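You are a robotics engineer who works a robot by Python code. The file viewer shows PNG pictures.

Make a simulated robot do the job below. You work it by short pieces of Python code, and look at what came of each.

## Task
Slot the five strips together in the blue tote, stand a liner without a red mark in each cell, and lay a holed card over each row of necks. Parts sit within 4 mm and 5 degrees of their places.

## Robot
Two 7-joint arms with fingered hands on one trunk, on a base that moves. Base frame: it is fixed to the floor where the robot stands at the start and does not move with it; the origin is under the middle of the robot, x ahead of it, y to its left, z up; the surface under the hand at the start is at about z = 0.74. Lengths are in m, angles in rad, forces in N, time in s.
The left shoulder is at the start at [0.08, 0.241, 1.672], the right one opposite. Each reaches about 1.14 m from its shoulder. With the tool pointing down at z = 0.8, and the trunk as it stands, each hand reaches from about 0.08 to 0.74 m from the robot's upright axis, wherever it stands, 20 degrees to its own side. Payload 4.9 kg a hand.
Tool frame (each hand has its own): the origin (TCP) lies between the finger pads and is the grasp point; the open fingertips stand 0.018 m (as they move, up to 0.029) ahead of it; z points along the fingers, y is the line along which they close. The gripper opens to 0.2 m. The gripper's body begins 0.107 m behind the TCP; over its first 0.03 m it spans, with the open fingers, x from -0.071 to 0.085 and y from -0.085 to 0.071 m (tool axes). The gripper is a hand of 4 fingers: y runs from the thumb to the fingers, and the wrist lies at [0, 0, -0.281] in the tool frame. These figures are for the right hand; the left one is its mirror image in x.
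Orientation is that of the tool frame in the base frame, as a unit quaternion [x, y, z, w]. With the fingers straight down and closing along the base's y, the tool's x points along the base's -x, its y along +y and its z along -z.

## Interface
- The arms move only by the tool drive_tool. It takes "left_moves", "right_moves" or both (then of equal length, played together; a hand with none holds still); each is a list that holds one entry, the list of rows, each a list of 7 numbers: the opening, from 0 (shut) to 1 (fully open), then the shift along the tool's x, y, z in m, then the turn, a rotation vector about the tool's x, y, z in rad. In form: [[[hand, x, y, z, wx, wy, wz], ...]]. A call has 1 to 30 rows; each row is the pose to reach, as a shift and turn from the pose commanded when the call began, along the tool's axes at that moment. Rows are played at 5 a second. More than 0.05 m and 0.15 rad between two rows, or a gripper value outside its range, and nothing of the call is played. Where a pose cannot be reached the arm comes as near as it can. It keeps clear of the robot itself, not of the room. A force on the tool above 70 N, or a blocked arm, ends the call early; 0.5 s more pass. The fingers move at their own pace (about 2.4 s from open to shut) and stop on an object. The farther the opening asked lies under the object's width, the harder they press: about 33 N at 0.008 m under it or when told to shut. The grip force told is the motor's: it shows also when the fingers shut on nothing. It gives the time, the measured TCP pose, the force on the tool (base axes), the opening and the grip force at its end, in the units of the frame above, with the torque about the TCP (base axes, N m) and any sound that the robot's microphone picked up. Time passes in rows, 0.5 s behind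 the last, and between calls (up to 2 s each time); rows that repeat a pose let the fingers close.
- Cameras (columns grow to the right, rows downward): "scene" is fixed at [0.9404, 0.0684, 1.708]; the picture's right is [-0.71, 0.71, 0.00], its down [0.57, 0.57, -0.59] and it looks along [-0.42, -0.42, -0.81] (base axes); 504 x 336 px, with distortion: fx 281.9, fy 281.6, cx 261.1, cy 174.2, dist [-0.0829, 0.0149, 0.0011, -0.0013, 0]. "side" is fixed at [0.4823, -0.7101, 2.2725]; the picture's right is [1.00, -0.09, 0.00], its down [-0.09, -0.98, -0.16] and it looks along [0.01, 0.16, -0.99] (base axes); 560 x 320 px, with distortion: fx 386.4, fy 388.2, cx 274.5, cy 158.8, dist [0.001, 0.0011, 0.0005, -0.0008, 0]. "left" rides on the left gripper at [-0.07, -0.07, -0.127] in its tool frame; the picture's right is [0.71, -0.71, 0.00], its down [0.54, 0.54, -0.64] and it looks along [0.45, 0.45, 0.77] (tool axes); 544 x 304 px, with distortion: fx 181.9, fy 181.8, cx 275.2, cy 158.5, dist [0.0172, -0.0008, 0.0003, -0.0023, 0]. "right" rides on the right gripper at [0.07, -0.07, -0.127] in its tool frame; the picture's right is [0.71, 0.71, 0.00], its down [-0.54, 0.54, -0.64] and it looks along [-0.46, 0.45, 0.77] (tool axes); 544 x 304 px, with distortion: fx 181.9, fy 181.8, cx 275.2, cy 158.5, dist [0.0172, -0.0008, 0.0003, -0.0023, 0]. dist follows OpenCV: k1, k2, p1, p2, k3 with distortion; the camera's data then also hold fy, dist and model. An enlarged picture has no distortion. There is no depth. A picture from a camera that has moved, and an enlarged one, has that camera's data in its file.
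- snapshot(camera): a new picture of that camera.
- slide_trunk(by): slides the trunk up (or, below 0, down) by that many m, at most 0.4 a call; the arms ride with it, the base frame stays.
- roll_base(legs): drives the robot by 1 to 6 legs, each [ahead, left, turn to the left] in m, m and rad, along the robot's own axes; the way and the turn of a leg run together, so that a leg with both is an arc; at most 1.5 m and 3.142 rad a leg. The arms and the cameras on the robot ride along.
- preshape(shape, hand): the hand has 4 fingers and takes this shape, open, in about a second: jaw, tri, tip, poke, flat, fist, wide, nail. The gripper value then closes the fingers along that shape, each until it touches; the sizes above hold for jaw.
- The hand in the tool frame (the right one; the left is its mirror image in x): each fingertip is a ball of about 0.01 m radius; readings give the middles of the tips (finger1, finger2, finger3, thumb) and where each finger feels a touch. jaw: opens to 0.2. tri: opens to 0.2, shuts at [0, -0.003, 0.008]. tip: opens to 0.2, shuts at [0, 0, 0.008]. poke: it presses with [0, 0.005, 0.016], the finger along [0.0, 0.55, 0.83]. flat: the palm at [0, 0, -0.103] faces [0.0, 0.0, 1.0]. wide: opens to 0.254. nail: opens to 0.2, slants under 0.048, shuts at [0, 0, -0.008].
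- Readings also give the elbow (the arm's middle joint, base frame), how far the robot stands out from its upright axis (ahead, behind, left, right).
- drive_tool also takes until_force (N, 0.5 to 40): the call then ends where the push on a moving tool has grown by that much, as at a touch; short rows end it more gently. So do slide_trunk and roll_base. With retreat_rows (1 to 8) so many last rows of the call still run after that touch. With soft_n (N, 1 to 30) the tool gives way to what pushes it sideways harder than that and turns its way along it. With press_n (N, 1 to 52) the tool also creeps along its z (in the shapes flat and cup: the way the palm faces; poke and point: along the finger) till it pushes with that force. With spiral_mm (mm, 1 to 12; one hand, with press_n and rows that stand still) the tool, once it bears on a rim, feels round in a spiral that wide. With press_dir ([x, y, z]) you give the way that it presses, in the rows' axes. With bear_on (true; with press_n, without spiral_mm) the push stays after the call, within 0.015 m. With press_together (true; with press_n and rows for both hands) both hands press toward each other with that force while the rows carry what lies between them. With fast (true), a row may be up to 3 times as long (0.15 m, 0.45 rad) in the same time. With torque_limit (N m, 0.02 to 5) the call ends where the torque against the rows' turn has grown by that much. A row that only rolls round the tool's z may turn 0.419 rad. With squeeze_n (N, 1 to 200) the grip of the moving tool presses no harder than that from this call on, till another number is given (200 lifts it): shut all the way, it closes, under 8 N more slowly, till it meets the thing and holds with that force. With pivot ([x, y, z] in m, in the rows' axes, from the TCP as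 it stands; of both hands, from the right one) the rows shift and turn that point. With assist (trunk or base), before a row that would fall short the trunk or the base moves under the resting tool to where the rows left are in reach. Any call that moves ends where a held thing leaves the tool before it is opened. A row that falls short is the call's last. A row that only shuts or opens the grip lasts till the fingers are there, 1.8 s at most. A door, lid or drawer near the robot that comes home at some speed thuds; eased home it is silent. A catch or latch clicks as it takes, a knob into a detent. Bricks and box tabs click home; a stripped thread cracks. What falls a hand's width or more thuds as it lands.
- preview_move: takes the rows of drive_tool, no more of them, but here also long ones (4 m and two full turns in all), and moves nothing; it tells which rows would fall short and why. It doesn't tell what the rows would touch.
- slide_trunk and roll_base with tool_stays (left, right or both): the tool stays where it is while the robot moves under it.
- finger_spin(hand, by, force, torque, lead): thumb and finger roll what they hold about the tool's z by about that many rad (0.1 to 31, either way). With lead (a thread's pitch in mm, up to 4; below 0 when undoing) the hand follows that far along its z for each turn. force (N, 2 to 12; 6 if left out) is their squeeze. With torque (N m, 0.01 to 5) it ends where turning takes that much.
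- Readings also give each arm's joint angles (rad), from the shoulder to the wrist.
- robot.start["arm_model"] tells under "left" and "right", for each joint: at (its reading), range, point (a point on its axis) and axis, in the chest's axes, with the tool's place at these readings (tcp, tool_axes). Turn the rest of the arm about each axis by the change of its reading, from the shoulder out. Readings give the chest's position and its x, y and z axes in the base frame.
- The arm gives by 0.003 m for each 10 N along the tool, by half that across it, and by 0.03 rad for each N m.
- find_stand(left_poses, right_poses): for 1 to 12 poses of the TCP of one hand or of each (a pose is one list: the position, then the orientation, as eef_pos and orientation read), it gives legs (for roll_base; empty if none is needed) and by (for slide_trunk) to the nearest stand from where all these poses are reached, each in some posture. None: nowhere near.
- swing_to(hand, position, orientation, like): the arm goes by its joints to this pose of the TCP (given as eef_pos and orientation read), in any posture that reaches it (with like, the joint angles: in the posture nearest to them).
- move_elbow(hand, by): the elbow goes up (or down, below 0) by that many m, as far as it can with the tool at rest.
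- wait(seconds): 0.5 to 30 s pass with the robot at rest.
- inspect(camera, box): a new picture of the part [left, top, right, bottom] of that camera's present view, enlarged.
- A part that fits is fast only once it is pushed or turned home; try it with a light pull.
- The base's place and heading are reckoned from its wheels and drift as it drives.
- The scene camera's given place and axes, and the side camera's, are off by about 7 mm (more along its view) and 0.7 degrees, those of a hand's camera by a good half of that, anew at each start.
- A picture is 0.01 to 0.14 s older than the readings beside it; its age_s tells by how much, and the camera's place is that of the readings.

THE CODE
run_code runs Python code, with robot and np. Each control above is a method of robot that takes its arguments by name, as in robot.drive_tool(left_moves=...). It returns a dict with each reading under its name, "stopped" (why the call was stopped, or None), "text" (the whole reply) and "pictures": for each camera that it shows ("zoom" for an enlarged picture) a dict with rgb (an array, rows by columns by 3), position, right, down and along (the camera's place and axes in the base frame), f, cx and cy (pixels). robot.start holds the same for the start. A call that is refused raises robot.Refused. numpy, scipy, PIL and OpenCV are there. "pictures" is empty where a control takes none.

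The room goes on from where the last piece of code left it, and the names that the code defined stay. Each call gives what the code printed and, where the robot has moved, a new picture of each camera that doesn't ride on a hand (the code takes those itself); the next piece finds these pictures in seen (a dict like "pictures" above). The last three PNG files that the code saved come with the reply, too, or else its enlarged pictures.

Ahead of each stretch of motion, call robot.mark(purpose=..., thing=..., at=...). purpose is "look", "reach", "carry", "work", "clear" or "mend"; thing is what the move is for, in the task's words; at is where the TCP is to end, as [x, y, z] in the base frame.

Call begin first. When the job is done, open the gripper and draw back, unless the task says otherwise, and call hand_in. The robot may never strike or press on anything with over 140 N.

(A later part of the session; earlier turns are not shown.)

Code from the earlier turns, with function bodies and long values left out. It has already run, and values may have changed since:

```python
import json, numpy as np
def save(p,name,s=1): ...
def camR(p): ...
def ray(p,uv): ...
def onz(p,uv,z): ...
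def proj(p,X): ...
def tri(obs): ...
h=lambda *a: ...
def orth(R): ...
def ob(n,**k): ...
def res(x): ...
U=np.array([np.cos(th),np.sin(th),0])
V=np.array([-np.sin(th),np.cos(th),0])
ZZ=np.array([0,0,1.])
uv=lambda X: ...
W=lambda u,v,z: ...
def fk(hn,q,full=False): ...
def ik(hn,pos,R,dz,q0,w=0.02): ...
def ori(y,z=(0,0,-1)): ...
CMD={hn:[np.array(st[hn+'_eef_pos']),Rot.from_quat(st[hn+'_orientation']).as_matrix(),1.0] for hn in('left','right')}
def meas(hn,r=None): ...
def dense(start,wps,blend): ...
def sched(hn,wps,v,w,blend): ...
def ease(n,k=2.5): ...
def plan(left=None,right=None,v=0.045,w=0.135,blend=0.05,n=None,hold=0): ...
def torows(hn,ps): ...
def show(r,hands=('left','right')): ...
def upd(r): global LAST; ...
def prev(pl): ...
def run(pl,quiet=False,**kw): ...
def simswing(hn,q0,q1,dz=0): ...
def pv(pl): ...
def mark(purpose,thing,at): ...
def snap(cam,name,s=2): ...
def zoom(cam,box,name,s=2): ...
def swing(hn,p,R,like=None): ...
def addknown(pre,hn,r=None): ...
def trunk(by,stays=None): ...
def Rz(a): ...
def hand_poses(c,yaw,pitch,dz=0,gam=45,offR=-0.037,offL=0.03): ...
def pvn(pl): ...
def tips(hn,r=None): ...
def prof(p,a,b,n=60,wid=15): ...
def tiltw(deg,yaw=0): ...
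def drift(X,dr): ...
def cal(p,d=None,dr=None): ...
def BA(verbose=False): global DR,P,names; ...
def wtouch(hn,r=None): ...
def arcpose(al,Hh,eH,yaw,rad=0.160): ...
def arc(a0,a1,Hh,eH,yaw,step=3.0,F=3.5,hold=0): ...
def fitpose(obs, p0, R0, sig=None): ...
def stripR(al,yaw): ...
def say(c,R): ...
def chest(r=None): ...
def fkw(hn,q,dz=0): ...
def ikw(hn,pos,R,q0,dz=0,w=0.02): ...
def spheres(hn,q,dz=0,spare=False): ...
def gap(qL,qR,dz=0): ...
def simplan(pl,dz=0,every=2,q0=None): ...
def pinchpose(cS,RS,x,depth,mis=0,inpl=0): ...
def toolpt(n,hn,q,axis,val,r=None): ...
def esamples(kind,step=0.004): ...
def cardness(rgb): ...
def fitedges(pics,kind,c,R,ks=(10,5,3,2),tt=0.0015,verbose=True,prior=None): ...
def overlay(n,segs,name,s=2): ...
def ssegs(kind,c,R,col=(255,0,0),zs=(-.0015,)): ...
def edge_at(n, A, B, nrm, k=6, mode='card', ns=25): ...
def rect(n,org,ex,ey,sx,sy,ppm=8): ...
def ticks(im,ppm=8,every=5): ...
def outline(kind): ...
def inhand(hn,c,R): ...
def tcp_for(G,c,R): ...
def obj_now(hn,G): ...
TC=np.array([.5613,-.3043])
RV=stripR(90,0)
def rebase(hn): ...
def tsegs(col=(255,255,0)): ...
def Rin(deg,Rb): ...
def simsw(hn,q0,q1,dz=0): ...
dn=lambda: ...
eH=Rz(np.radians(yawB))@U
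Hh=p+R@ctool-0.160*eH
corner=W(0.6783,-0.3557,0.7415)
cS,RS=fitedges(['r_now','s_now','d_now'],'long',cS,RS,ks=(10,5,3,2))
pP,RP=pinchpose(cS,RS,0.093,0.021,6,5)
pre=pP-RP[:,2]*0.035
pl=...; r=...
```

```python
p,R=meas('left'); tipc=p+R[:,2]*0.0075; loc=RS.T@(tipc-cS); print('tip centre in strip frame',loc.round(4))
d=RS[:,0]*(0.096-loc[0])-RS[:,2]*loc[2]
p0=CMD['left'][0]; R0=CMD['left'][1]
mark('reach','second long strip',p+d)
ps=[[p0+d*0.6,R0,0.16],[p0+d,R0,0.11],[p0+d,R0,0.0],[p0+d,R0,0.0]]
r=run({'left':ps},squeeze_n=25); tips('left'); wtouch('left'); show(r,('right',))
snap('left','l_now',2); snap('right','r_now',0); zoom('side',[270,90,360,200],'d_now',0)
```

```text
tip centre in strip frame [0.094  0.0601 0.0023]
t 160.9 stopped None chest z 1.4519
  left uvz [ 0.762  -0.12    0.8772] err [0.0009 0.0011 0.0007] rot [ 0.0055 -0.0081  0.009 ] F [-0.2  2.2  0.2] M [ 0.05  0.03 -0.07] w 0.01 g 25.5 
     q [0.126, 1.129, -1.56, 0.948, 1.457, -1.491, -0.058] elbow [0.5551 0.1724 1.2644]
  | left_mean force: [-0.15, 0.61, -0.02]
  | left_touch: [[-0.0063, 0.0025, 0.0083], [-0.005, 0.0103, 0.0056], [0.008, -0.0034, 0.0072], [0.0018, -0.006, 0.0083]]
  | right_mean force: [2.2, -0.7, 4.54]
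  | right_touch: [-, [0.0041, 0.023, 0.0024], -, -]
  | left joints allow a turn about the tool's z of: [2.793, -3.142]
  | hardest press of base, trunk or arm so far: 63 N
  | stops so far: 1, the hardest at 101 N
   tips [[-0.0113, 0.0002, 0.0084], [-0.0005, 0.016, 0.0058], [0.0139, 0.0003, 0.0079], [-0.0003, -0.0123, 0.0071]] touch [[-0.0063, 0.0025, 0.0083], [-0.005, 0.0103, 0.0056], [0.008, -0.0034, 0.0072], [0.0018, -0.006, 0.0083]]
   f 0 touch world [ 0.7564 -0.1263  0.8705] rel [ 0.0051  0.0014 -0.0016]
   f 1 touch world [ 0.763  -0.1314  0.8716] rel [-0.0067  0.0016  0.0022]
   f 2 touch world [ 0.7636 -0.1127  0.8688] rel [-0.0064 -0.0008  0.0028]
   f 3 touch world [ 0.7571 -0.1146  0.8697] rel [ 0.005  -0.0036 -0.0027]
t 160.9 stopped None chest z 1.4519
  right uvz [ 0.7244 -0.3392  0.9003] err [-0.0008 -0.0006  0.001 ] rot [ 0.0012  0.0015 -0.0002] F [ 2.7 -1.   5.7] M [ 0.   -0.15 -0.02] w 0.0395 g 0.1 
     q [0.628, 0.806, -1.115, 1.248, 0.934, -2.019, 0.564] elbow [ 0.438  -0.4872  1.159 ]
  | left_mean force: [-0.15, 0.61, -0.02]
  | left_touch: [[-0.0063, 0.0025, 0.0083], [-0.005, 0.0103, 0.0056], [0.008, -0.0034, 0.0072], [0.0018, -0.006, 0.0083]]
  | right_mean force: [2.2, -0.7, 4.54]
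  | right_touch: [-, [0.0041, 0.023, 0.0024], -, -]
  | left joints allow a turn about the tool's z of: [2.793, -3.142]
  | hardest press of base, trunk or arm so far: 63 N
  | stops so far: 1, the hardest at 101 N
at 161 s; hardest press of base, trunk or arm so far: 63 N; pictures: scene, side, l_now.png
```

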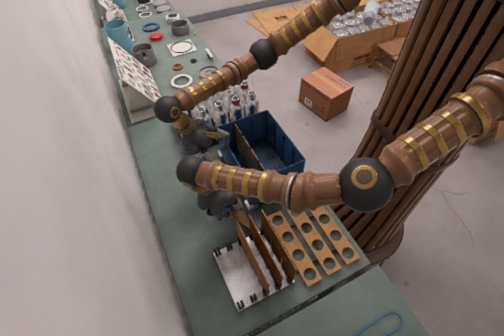

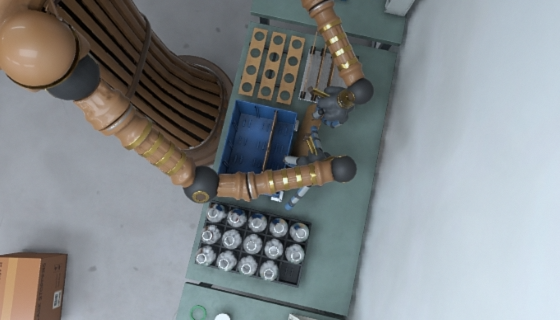

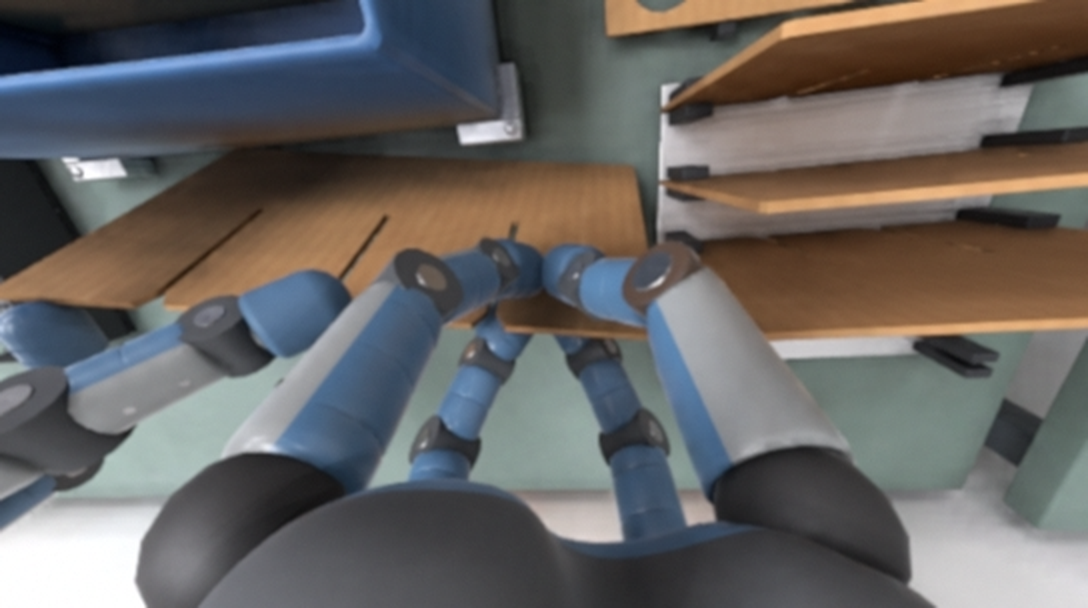

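```python
zoom('side',[190,185,330,300],'s_crate2',0)
cS,RS=fitedges(['r_now','l_now','d_now'],'long',cS,RS,ks=(5,3,2)); say(cS,RS)
G=inhand('left',cS,RS)
def merge(parts):
    # parts: {hand:(delay,rows)}
    n=max(d+len(ps) for d,ps in parts.values()); out={}
    for hn,(d,ps) in parts.items():
        rows=[list(CMD[hn])]*d+list(ps); out[hn]=rows+[rows[-1]]*(n-len(rows))
    return out
rebase('right'); p,R=meas('right')
RRw=Rz(np.radians(-10))@ori(U)
plR=plan(right=[(p+RS[:,1]*0.035,R,0.2),(W(0.765,-0.395,1.015),tiltw(15,-6),0.2),(W(0.80,-0.70,1.08),RRw,0.2)],blend=0.03)
c1=cS+0.012*ZZ+0.004*U
plL=plan(left=[(*tcp_for(G,c1,RS),0),(*tcp_for(G,W(0.735,-0.225,0.90),stripR(82,-3)),0),(*tcp_for(G,W(0.72,-0.245,1.025),RV),0)],v=0.035,w=0.1,blend=0.03)
print(len(plR['right']),len(plL['left']),[uv(x[0]).round(2) for x in plR['right']])
pl=merge({'right':(0,plR['right']),'left':(10,plL['left'])})
q=simplan(pl,every=3); print(pvn(pl))
```

```text
edge pts {'r_now': 140, 'l_now': 132, 'd_now': 73} median px 0.33
centre [ 0.7278 -0.2143  0.8156] yaw -6.99 in-plane 0.54 raised 66.51
12 10 [array([ 0.73, -0.34,  0.91]), array([ 0.74, -0.35,  0.94]), array([ 0.75, -0.37,  0.98]), array([ 0.76, -0.4 ,  1.01]), array([ 0.77, -0.44,  1.03]), array([ 0.78, -0.49,  1.03]), array([ 0.78, -0.53,  1.04]), array([ 0.79, -0.57,  1.05]), array([ 0.79, -0.62,  1.06]), array([ 0.8 , -0.66,  1.07]), array([ 0.8 , -0.69,  1.08]), array([ 0.8 , -0.7 ,  1.08])]
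0  r q=[ 0.64  0.87 -1.17  1.23  1.02 -2.    0.59] e=0.000 el=[ 0.46 -0.5   1.17] l q=[ 0.11  1.13 -1.55  0.92  1.47 -1.49 -0.08] e=0.000 el=[0.56 0.17 1.26] gap 0.058
3  r q=[ 0.78  1.   -1.2   1.41  1.08 -2.    0.61] e=0.000 el=[ 0.45 -0.56  1.22] l q=[ 0.11  1.13 -1.55  0.92  1.47 -1.49 -0.08] e=0.000 el=[0.56 0.17 1.26] gap 0.127
6  r q=[ 0.93  1.06 -1.18  1.39  1.04 -1.94  0.43] e=0.000 el=[ 0.42 -0.61  1.25] l q=[ 0.11  1.13 -1.55  0.92  1.47 -1.49 -0.08] e=0.000 el=[0.56 0.17 1.26] gap 0.259
9  r q=[ 1.04  1.14 -1.14  1.26  1.02 -1.83  0.23] e=0.000 el=[ 0.4  -0.65  1.28] l q=[ 0.11  1.13 -1.55  0.92  1.47 -1.49 -0.08] e=0.000 el=[0.56 0.17 1.26] gap 0.352
12  r q=[ 1.05  1.16 -1.13  1.2   1.02 -1.79  0.17] e=0.000 el=[ 0.39 -0.66  1.29] l q=[ 0.24  1.16 -1.58  1.23  1.37 -1.47  0.14] e=0.000 el=[0.56 0.22 1.27] gap 0.352
15  r q=[ 1.05  1.16 -1.13  1.2   1.02 -1.79  0.17] e=0.000 el=[ 0.39 -0.66  1.29] l q=[ 0.35  1.22 -1.57  1.59  1.23 -1.49  0.42] e=0.000 el=[0.56 0.27 1.29] gap 0.352
18  r q=[ 1.05  1.16 -1.13  1.2   1.02 -1.79  0.17] e=0.000 el=[ 0.39 -0.66  1.29] l q=[ 0.36  1.29 -1.52  1.75  1.22 -1.56  0.59] e=0.000 el=[0.57 0.28 1.33] gap 0.352
19  r q=[ 1.05  1.16 -1.13  1.2   1.02 -1.79  0.17] e=0.000 el=[ 0.39 -0.66  1.29] l q=[ 0.36  1.3  -1.51  1.77  1.22 -1.57  0.6 ] e=0.000 el=[0.57 0.28 1.33] gap 0.352
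every row is in reach
at 161 s; hardest press of base, trunk or arm so far: 63 N; pictures: scene, side, 328_zoom.png
```

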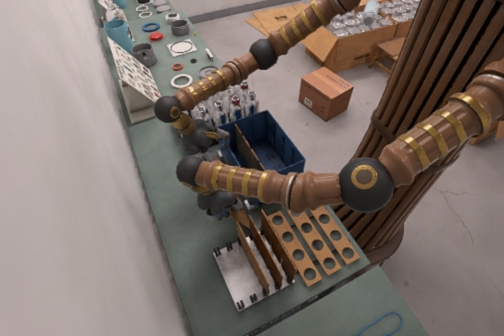

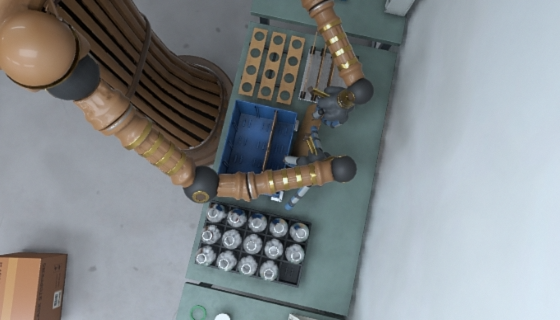

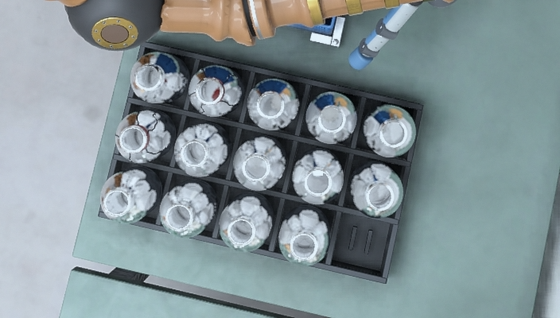

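```python
mark('carry','second long strip',pl['left'][-1][0])
r=run(pl); tips('left')
zoom('left',[40,20,400,200],'l_now',2); zoom('side',[225,80,320,205],'d_now',0); zoom('scene',[190,90,310,220],'s_now',0); snap('right','r_park',2)
c,Rs=obj_now('left',G); say(c,Rs)
c,Rs=fitedges(['l_now','d_now','s_now'],'long',c,Rs,ks=(16,10,5,3,2)); say(c,Rs)
overlay('l_now',ssegs('long',c,Rs),'l_now'); overlay('s_now',ssegs('long',c,Rs),'s_now')
```

```text
t 166.1 stopped None chest z 1.4532
  right uvz [ 0.8012 -0.699   1.0786] err [ 0.0012  0.001  -0.0014] rot [0.0013 0.0015 0.002 ] F [-0.5 -0.5  0.6] M [-0.01  0.03  0.02] w 0.0404 g 0.0 
     q [1.107, 1.321, -1.407, 1.222, 1.276, -1.632, 0.257] elbow [ 0.3797 -0.691   1.3511]
  left uvz [ 0.7149 -0.1456  1.0891] err [-0.0015  0.0011 -0.0005] rot [ 0.0051 -0.0031  0.0047] F [0.9 0.3 0.1] M [ 0.07 -0.01  0.03] w 0.0099 g 25.3 
     q [0.374, 1.314, -1.531, 1.789, 1.223, -1.555, 0.62] elbow [0.5662 0.2826 1.3362]
  | left_touch: [[-0.0056, 0.0004, 0.0065], [-0.0022, 0.0068, 0.0044], [0.0068, -0.0026, 0.0064], [0.0021, -0.006, 0.0056]]
  | left joints allow a turn about the tool's z of: [3.665, -2.618]
  | right joints allow a turn about the tool's z of: [2.967, -3.142]
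  | hardest press of base, trunk or arm so far: 63 N
  | stops so far: 1, the hardest at 101 N
   tips [[-0.0105, 0.0, 0.0062], [0.0005, 0.0112, 0.0041], [0.0104, 0.0006, 0.0064], [0.0, -0.011, 0.0064]] touch [[-0.0056, 0.0004, 0.0065], [-0.0022, 0.0068, 0.0044], [0.0068, -0.0026, 0.0064], [0.0021, -0.006, 0.0056]]
centre [ 0.7191 -0.2435  1.024 ] yaw 0.27 in-plane 0.29 raised 90.18
edge pts {'l_now': 206, 'd_now': 136, 's_now': 200} median px 0.75
centre [ 0.7257 -0.2436  1.0255] yaw 1.13 in-plane -0.9 raised 95.33
at 166 s; hardest press of base, trunk or arm so far: 63 N; pictures: scene, side, r_park.png, l_now.png, s_now.png
```

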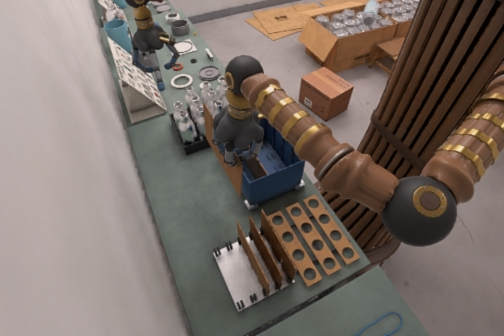

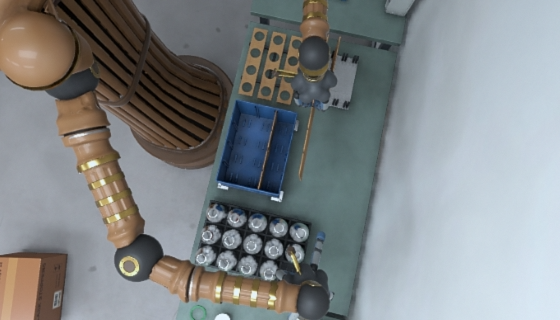

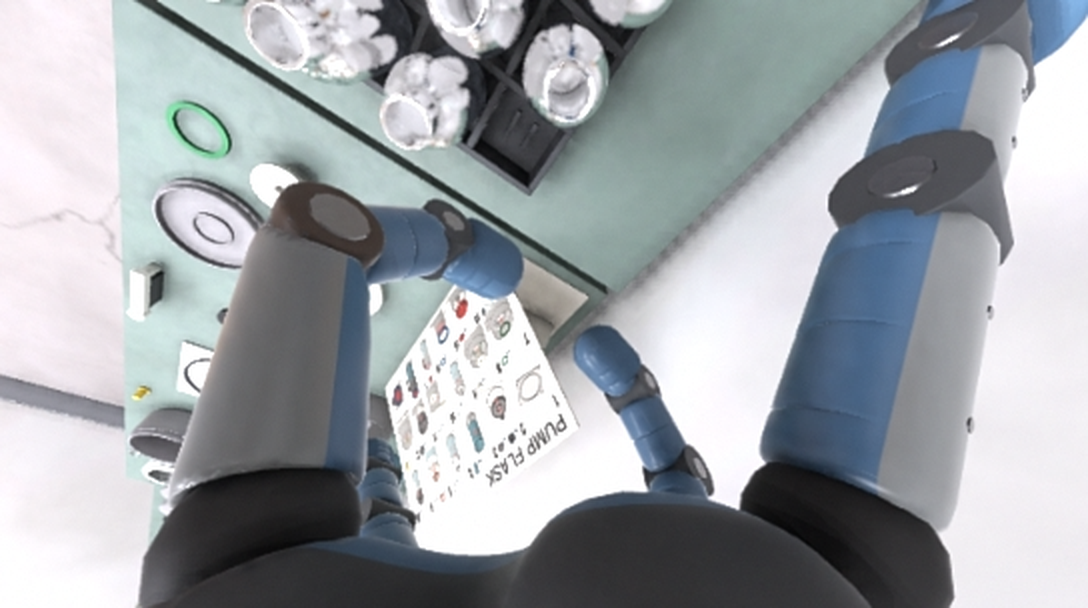

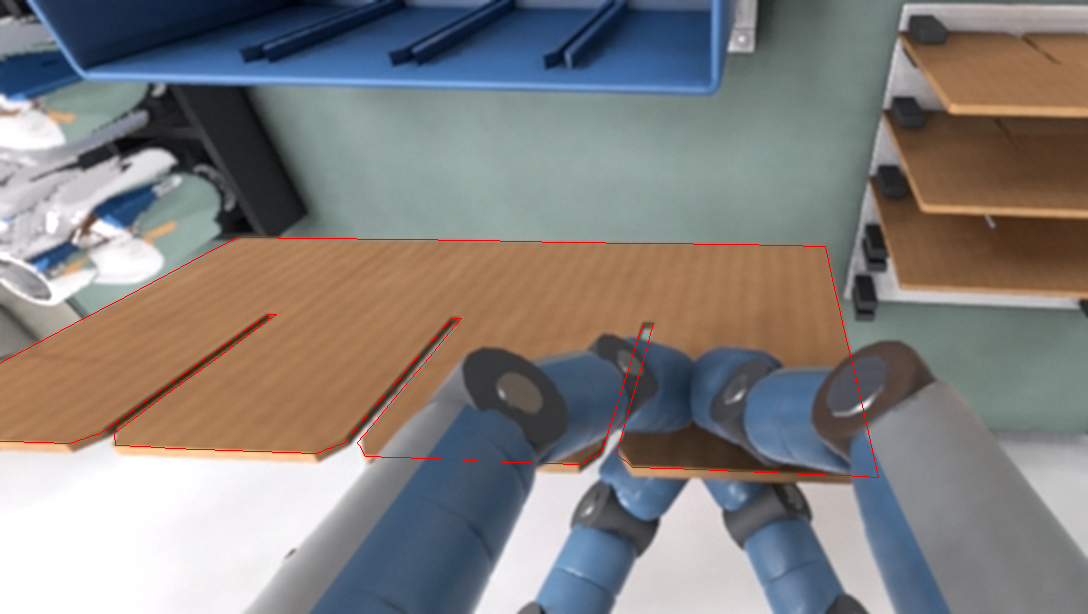

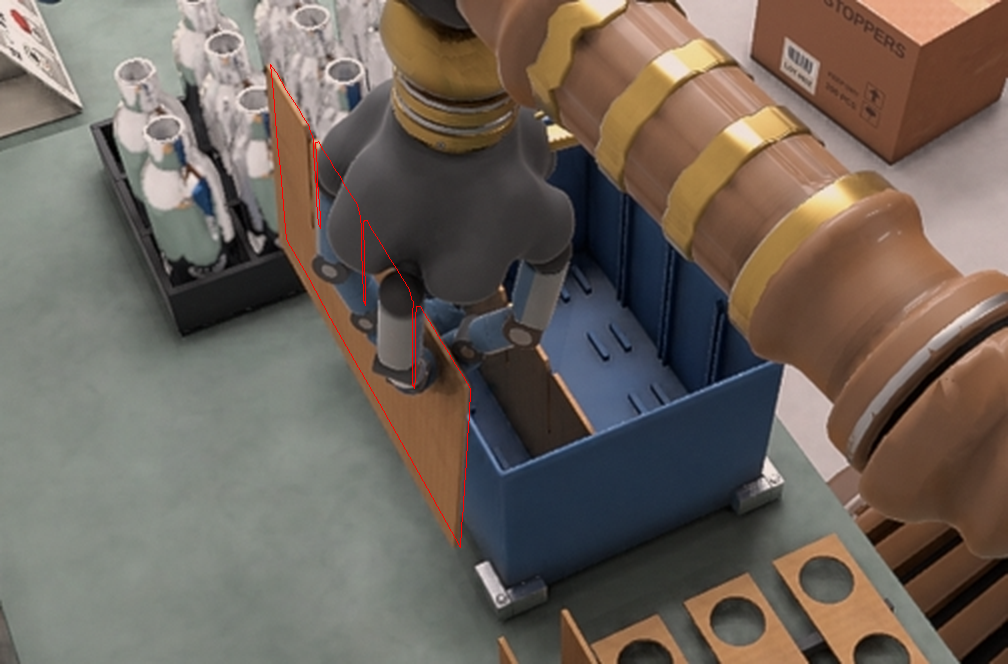

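```python
for pics in (['l_now','d_now'],['l_now','s_now'],['d_now','s_now'],['l_now']):
    c_,R_=fitedges(pics,'long',c,Rs,ks=(5,3,2)); say(c_,R_)
G=inhand('left',c,Rs)
tgt=W(0.5238,TC[1] if len(TC)==2 else uv(TC)[1],1.006); print(uv(tgt))
pl=plan(left=[(*tcp_for(G,W(0.56,-0.30,1.022),RV),0),(*tcp_for(G,tgt,RV),0)],v=0.035,w=0.1,blend=0.03)
q=simplan(pl); print(pvn(pl))
pl2={'left':[[*tcp_for(G,W(0.5238,-0.3043,z),RV),0] for z in (1.006,0.95,0.9,0.85,0.823)]}
simplan(pl2,every=1,q0=q);
```

```text
edge pts {'l_now': 202, 'd_now': 118} median px 0.25
centre [ 0.7245 -0.2442  1.027 ] yaw 1.47 in-plane -0.58 raised 95.63
edge pts {'l_now': 208, 's_now': 197} median px 0.61
centre [ 0.7266 -0.2445  1.0245] yaw 1.07 in-plane -1.06 raised 95.24
edge pts {'d_now': 100, 's_now': 199} median px 0.28
centre [ 0.726  -0.2467  1.0235] yaw 1.36 in-plane -0.7 raised 96.4
edge pts {'l_now': 206} median px 0.2
centre [ 0.7256 -0.2435  1.0256] yaw 1.18 in-plane -0.91 raised 95.28
[ 0.5238 -0.3043  1.006 ]
0  l q=[ 0.36  1.31 -1.53  1.79  1.23 -1.56  0.63] e=0.000 el=[0.57 0.28 1.34] gap 0.352
2  l q=[ 0.33  1.29 -1.54  1.88  1.24 -1.6   0.75] e=0.000 el=[0.57 0.26 1.33] gap 0.35
4  l q=[ 0.28  1.27 -1.55  1.97  1.26 -1.63  0.88] e=0.000 el=[0.57 0.24 1.32] gap 0.318
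6  l q=[ 0.24  1.24 -1.58  2.05  1.23 -1.65  0.99] e=0.000 el=[0.57 0.22 1.31] gap 0.274
7  l q=[ 0.24  1.24 -1.58  2.06  1.22 -1.65  1.01] e=0.000 el=[0.57 0.22 1.3 ] gap 0.267
every row is in reach
0  l q=[ 0.24  1.24 -1.58  2.06  1.22 -1.65  1.01] e=0.000 el=[0.57 0.22 1.3 ] gap 0.267
1  l q=[ 0.25  1.18 -1.67  2.02  1.14 -1.58  0.98] e=0.000 el=[0.56 0.23 1.28] gap 0.283
2  l q=[ 0.26  1.13 -1.75  1.97  1.06 -1.52  0.95] e=0.000 el=[0.55 0.23 1.26] gap 0.301
3  l q=[ 0.26  1.09 -1.81  1.91  1.   -1.46  0.93] e=0.000 el=[0.54 0.23 1.23] gap 0.324
4  l q=[ 0.26  1.06 -1.84  1.87  0.97 -1.42  0.91] e=0.000 el=[0.53 0.22 1.22] gap 0.338
at 166 s; hardest press of base, trunk or arm so far: 63 N; pictures: scene, side
```

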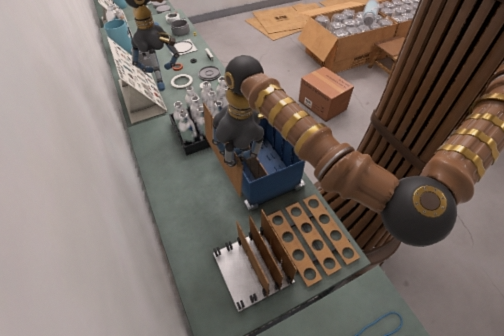

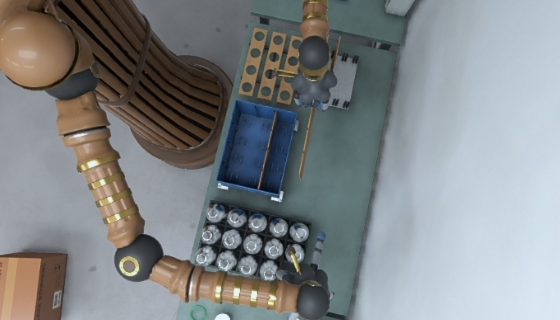

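```python
mark('carry','second long strip',tcp_for(G,W(0.5238,-0.3043,0.823),RV)[0])
r=run(pl)
def look_strip(kind,G,ks=(10,5,3,2),sbox=[210,90,330,220],dbox=[205,85,310,205],lbox=[40,0,400,200]):
    zoom('left',lbox,'l_now',0); zoom('side',dbox,'d_now',0); zoom('scene',sbox,'s_now',0)
    c0,R0=obj_now('left',G); out=[]
    for pics in (['l_now'],['d_now','s_now'],['l_now','d_now','s_now']):
        c,Rs=fitedges(pics,kind,*(out[0] if out else (c0,R0)),ks=ks); out.append((c,Rs)); print(pics,end=' '); say(c,Rs)
    return out
out=look_strip('long',G)
for n in ['l_now','d_now','s_now']: overlay(n,ssegs('long',*out[0])+tsegs(),n)
```

```text
t 168.2 stopped None chest z 1.4513
  left uvz [ 0.5233 -0.2073  1.0706] err [ 0.0023 -0.0002 -0.0011] rot [ 0.0033 -0.0033  0.0076] F [ 0.  -0.1  0.2] M [0.06 0.04 0.01] w 0.01 g 24.8 
     q [0.243, 1.239, -1.587, 2.073, 1.225, -1.651, 1.019] elbow [0.5656 0.2214 1.3064]
  | left_touch: [[-0.0061, -0.0007, 0.0057], [-0.0016, 0.0078, 0.0035], [0.0065, -0.0036, 0.0074], [0.0016, -0.0065, 0.0071]]
  | left joints allow a turn about the tool's z of: [4.014, -2.094]
  | hardest press of base, trunk or arm so far: 63 N
  | stops so far: 1, the hardest at 101 N
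edge pts {'l_now': 167} median px 0.23
['l_now'] centre [ 0.5268 -0.3043  1.0051] yaw 0.6 in-plane 0.33 raised 89.89
edge pts {'d_now': 143, 's_now': 173} median px 0.31
['d_now', 's_now'] centre [ 0.5255 -0.3056  1.0006] yaw 0.71 in-plane 0.27 raised 91.7
edge pts {'l_now': 168, 'd_now': 170, 's_now': 173} median px 0.59
['l_now', 'd_now', 's_now'] centre [ 0.5261 -0.3056  1.0062] yaw 0.79 in-plane 0.65 raised 90.09
at 168 s; hardest press of base, trunk or arm so far: 63 N; pictures: scene, side, l_now.png, d_now.png, s_now.png
```

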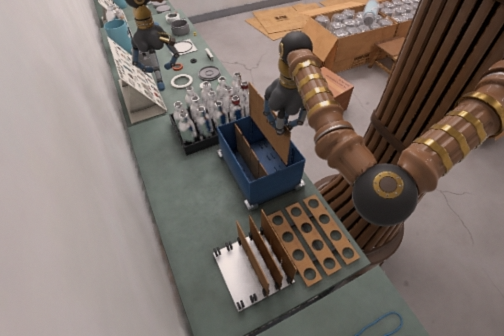

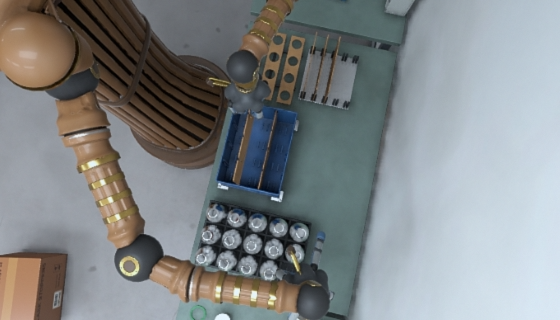

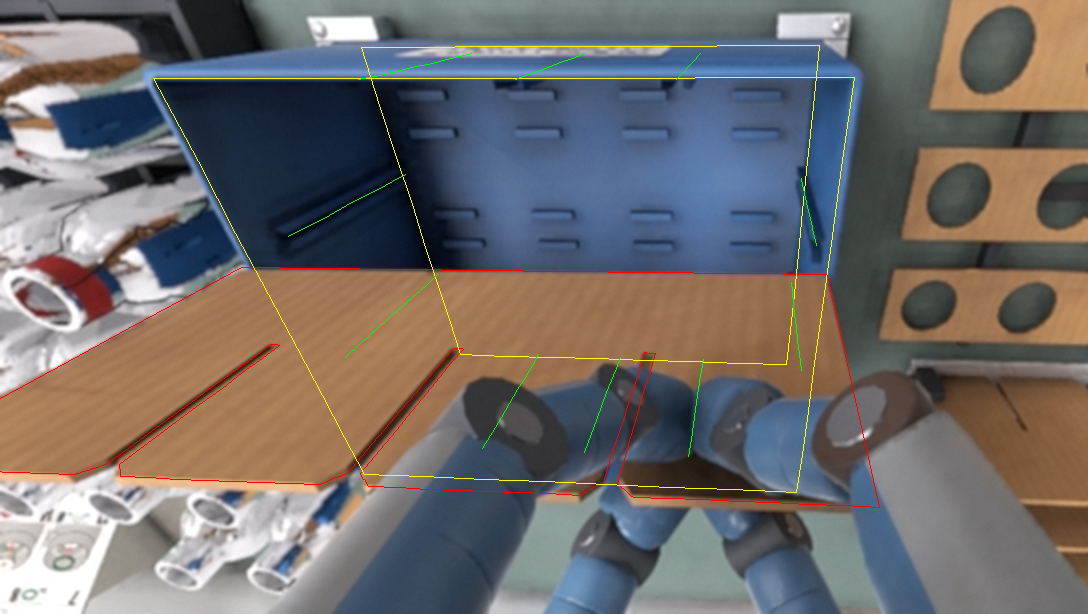

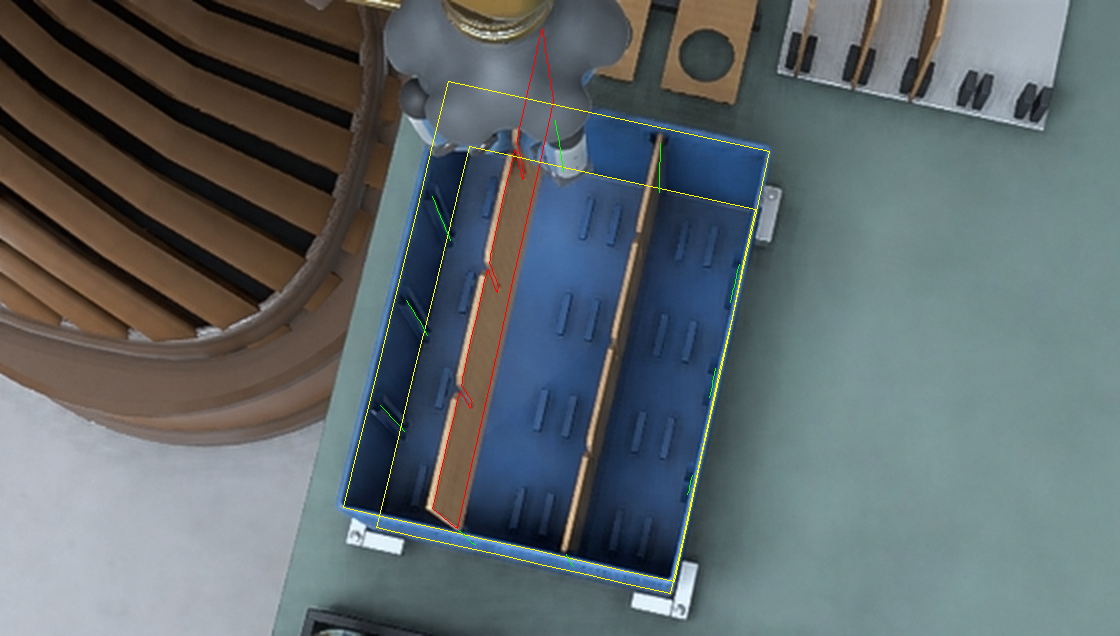

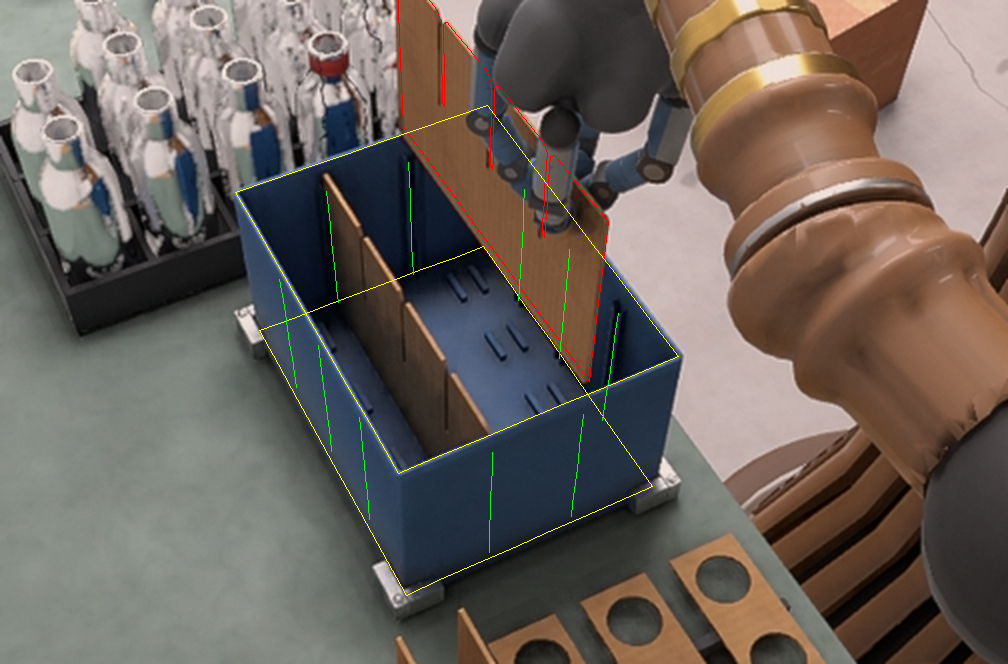

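```python
def cmd_for(hn,c,Rs,ct,Rt):
    D=Rt@Rs.T; return ct+D@(CMD[hn][0]-c), D@CMD[hn][1]
c,Rs=out[0]; c=c-0.0003*U-0.0004*V
G=inhand('left',c,Rs)
pa=cmd_for('left',c,Rs,W(0.5238,-0.3043,0.999),RV); pb=cmd_for('left',c,Rs,W(0.5238,-0.3043,0.951),RV)
pl=plan(left=[(*pa,0),(*pb,0)],v=0.008,w=0.02,blend=0.003); print(len(pl['left']))
r=run(pl,until_force=3.5)
out=look_strip('long',G)
for n in ['l_now','d_now']: overlay(n,ssegs('long',*out[0])+tsegs(),n)
```

```text
9
t 171.1 stopped None chest z 1.4546
  left uvz [ 0.522  -0.2069  1.0152] err [ 0.0028 -0.0006 -0.0018] rot [ 0.002  -0.0014  0.0078] F [ 0.4  1.2 -0.8] M [0.03 0.02 0.  ] w 0.0106 g 24.5 
     q [0.265, 1.176, -1.677, 2.04, 1.126, -1.583, 0.981] elbow [0.5537 0.2312 1.2788]
  | left_touch: [[-0.0059, -0.0003, 0.0056], [-0.0021, 0.0073, 0.0043], [0.0077, -0.0028, 0.0073], [0.0021, -0.0061, 0.0058]]
  | left joints allow a turn about the tool's z of: [4.189, -2.269]
  | hardest press of base, trunk or arm so far: 63 N
  | stops so far: 1, the hardest at 101 N
edge pts {'l_now': 161} median px 0.25
['l_now'] centre [ 0.5231 -0.3048  0.9502] yaw -0.03 in-plane 0.16 raised 89.73
edge pts {'d_now': 133, 's_now': 173} median px 0.3
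['d_now', 's_now'] centre [ 0.5208 -0.3089  0.9435] yaw 0.29 in-plane -1.16 raised 90.29
edge pts {'l_now': 156, 'd_now': 143, 's_now': 169} median px 0.44
['l_now', 'd_now', 's_now'] centre [ 0.5224 -0.3054  0.9511] yaw 0.15 in-plane 0.37 raised 89.93
at 171 s; hardest press of base, trunk or arm so far: 63 N; pictures: scene, side, l_now.png, d_now.png
```

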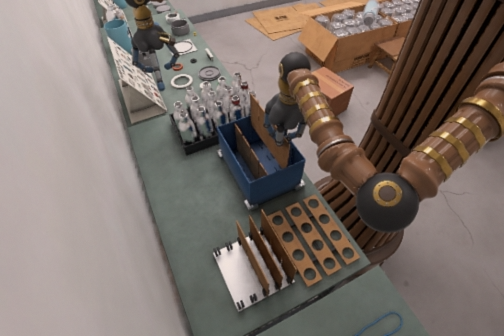

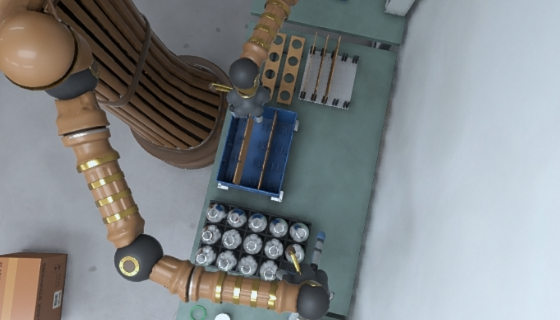

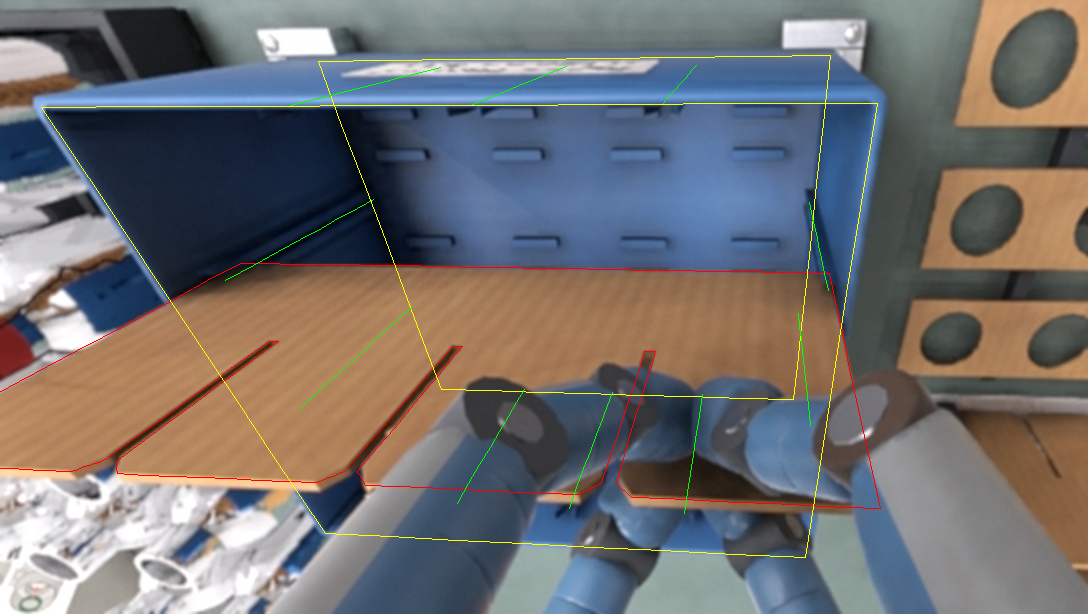

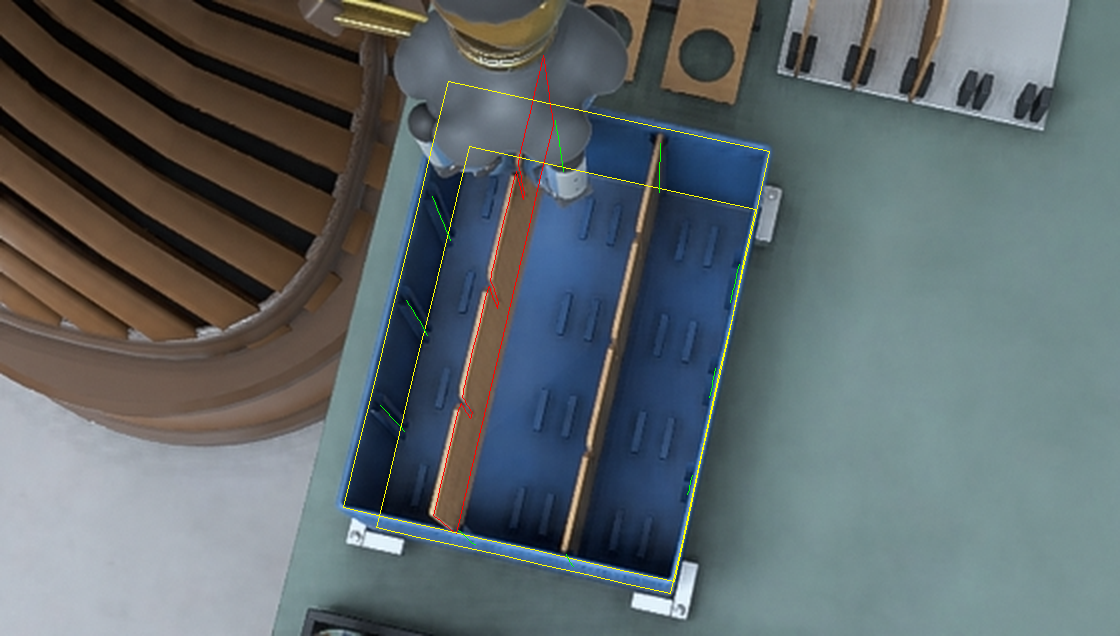

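```python
c,Rs=out[0]
pa=cmd_for('left',c,Rs,W(0.5236,-0.3043,0.838),RV); pb=cmd_for('left',c,Rs,W(0.5236,-0.3043,0.818),RV)
r=run(plan(left=[(*pa,0)],v=0.018))
if not r['stopped'] and np.linalg.norm(r['left_ft_force'])<8:
    r=run(plan(left=[(*pb,0)],v=0.004),until_force=4); tips('left')
out=look_strip('long',G,ks=(5,3,2))
for n in ['l_now','d_now','s_now']: overlay(n,ssegs('long',W(0.5238,-0.3043,0.823),RV,col=(255,0,0)),n)
```

```text
t 173.4 stopped None chest z 1.4518
  left uvz [ 0.521  -0.2072  0.9038] err [ 0.0016 -0.0017 -0.0007] rot [ 0.0025 -0.0006  0.0055] F [ 0.4 -0.5 -1.3] M [0.01 0.03 0.  ] w 0.0106 g 25.1 
     q [0.283, 1.073, -1.834, 1.916, 0.969, -1.44, 0.925] elbow [0.5299 0.2302 1.2281]
  | left_touch: [[-0.0047, -0.0001, 0.0056], [-0.0025, 0.007, 0.0035], [0.0074, -0.0026, 0.0063], [0.0023, -0.0058, 0.006]]
  | left joints allow a turn about the tool's z of: [4.363, -2.793]
  | hardest press of base, trunk or arm so far: 63 N
  | stops so far: 1, the hardest at 101 N
t 175.3 stopped stopped in row 7 (left hand): the force on the tool changed by as much as was asked; the commanded pose now lies on the row's line, as far along as the tool got chest z 1.4534
  left uvz [ 0.5217 -0.2052  0.8892] err [0. 0. 0.] rot [0. 0. 0.] F [-0.2  0.2  1. ] M [-0.01  0.09 -0.05] w 0.0097 g 25.0 
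     q [0.281, 1.066, -1.854, 1.894, 0.956, -1.415, 0.92] elbow [0.531  0.2301 1.227 ]
  | left_touch: [[-0.0052, -0.0001, 0.0059], [-0.0022, 0.0069, 0.0038], [0.007, -0.0033, 0.0064], [0.0018, -0.0066, 0.0067]]
  | left joints allow a turn about the tool's z of: [4.363, -2.793]
  | hardest press of base, trunk or arm so far: 63 N
  | stops so far: 1, the hardest at 101 N
  | stopped in row 7 (left hand): the force on the tool changed by as much as was asked; the commanded pose now lies on the row's line, as far along as the tool got
   tips [[-0.0093, -0.0016, 0.0058], [0.0005, 0.0112, 0.0041], [0.0114, 0.0003, 0.0066], [0.0001, -0.0106, 0.0078]] touch [[-0.0052, -0.0001, 0.0059], [-0.0022, 0.0069, 0.0038], [0.007, -0.0033, 0.0064], [0.0018, -0.0066, 0.0067]]
edge pts {'l_now': 35} median px 0.2
['l_now'] centre [ 0.5215 -0.3047  0.8264] yaw -0.32 in-plane -1.19 raised 88.56
edge pts {'d_now': 112, 's_now': 118} median px 0.43
['d_now', 's_now'] centre [ 0.5212 -0.3051  0.8194] yaw 0.42 in-plane -1.66 raised 89.7
edge pts {'l_now': 34, 'd_now': 113, 's_now': 117} median px 0.34
['l_now', 'd_now', 's_now'] centre [ 0.522  -0.3049  0.8278] yaw 0.07 in-plane -1.16 raised 89.54
at 175 s; hardest press of base, trunk or arm so far: 63 N; pictures: scene, side, l_now.png, d_now.png, s_now.png
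```

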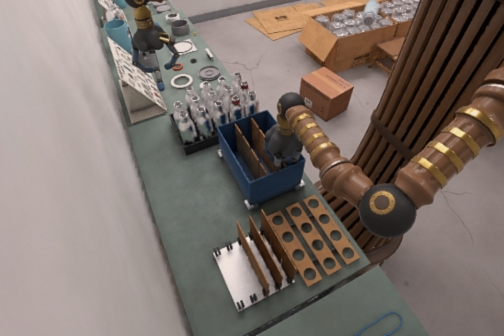

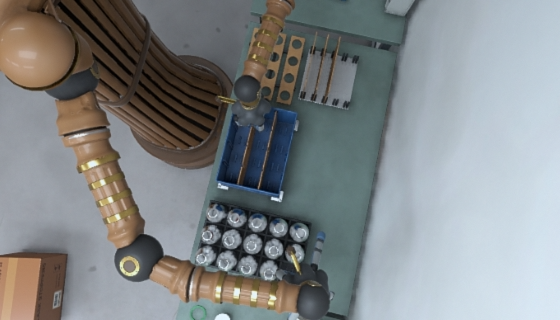

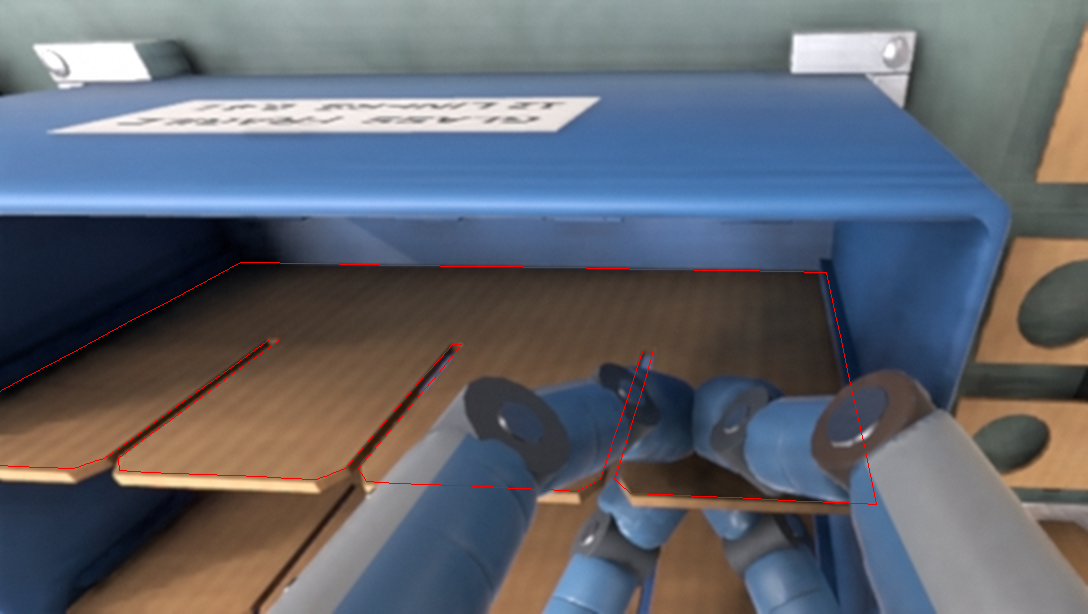

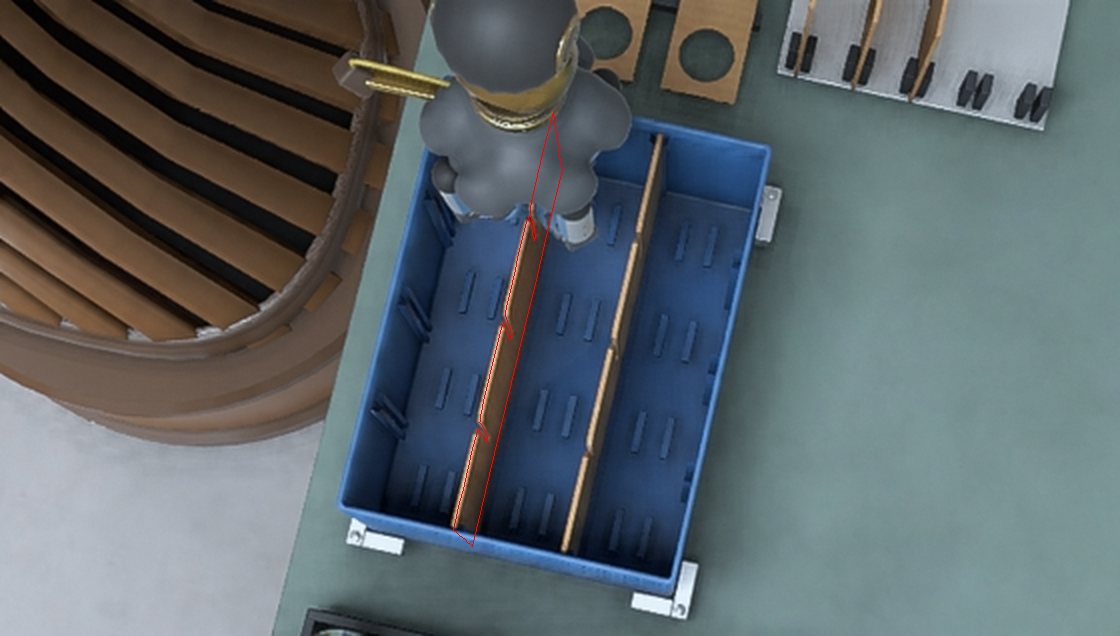

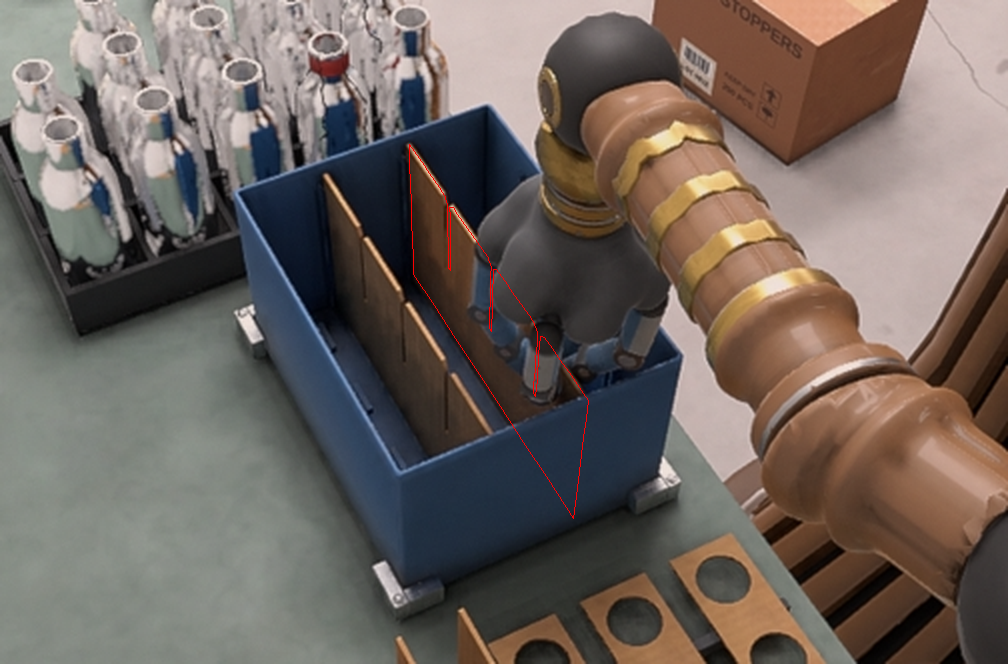

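```python
zoom('side',[280,25,370,125],'d_rack',0); zoom('scene',[205,200,305,315],'s_rack',0)
SH=[]
for u in (0.6815,0.7264,0.771):
    c=W(u,0.0645,0.824); SH.append((c,RV.copy()))
for n in ['d_rack','s_rack']: overlay(n,sum([ssegs('short',*s,zs=(0,)) for s in SH],[]),n)
```

```text
at 175 s; hardest press of base, trunk or arm so far: 63 N; pictures: d_rack.png, s_rack.png
```

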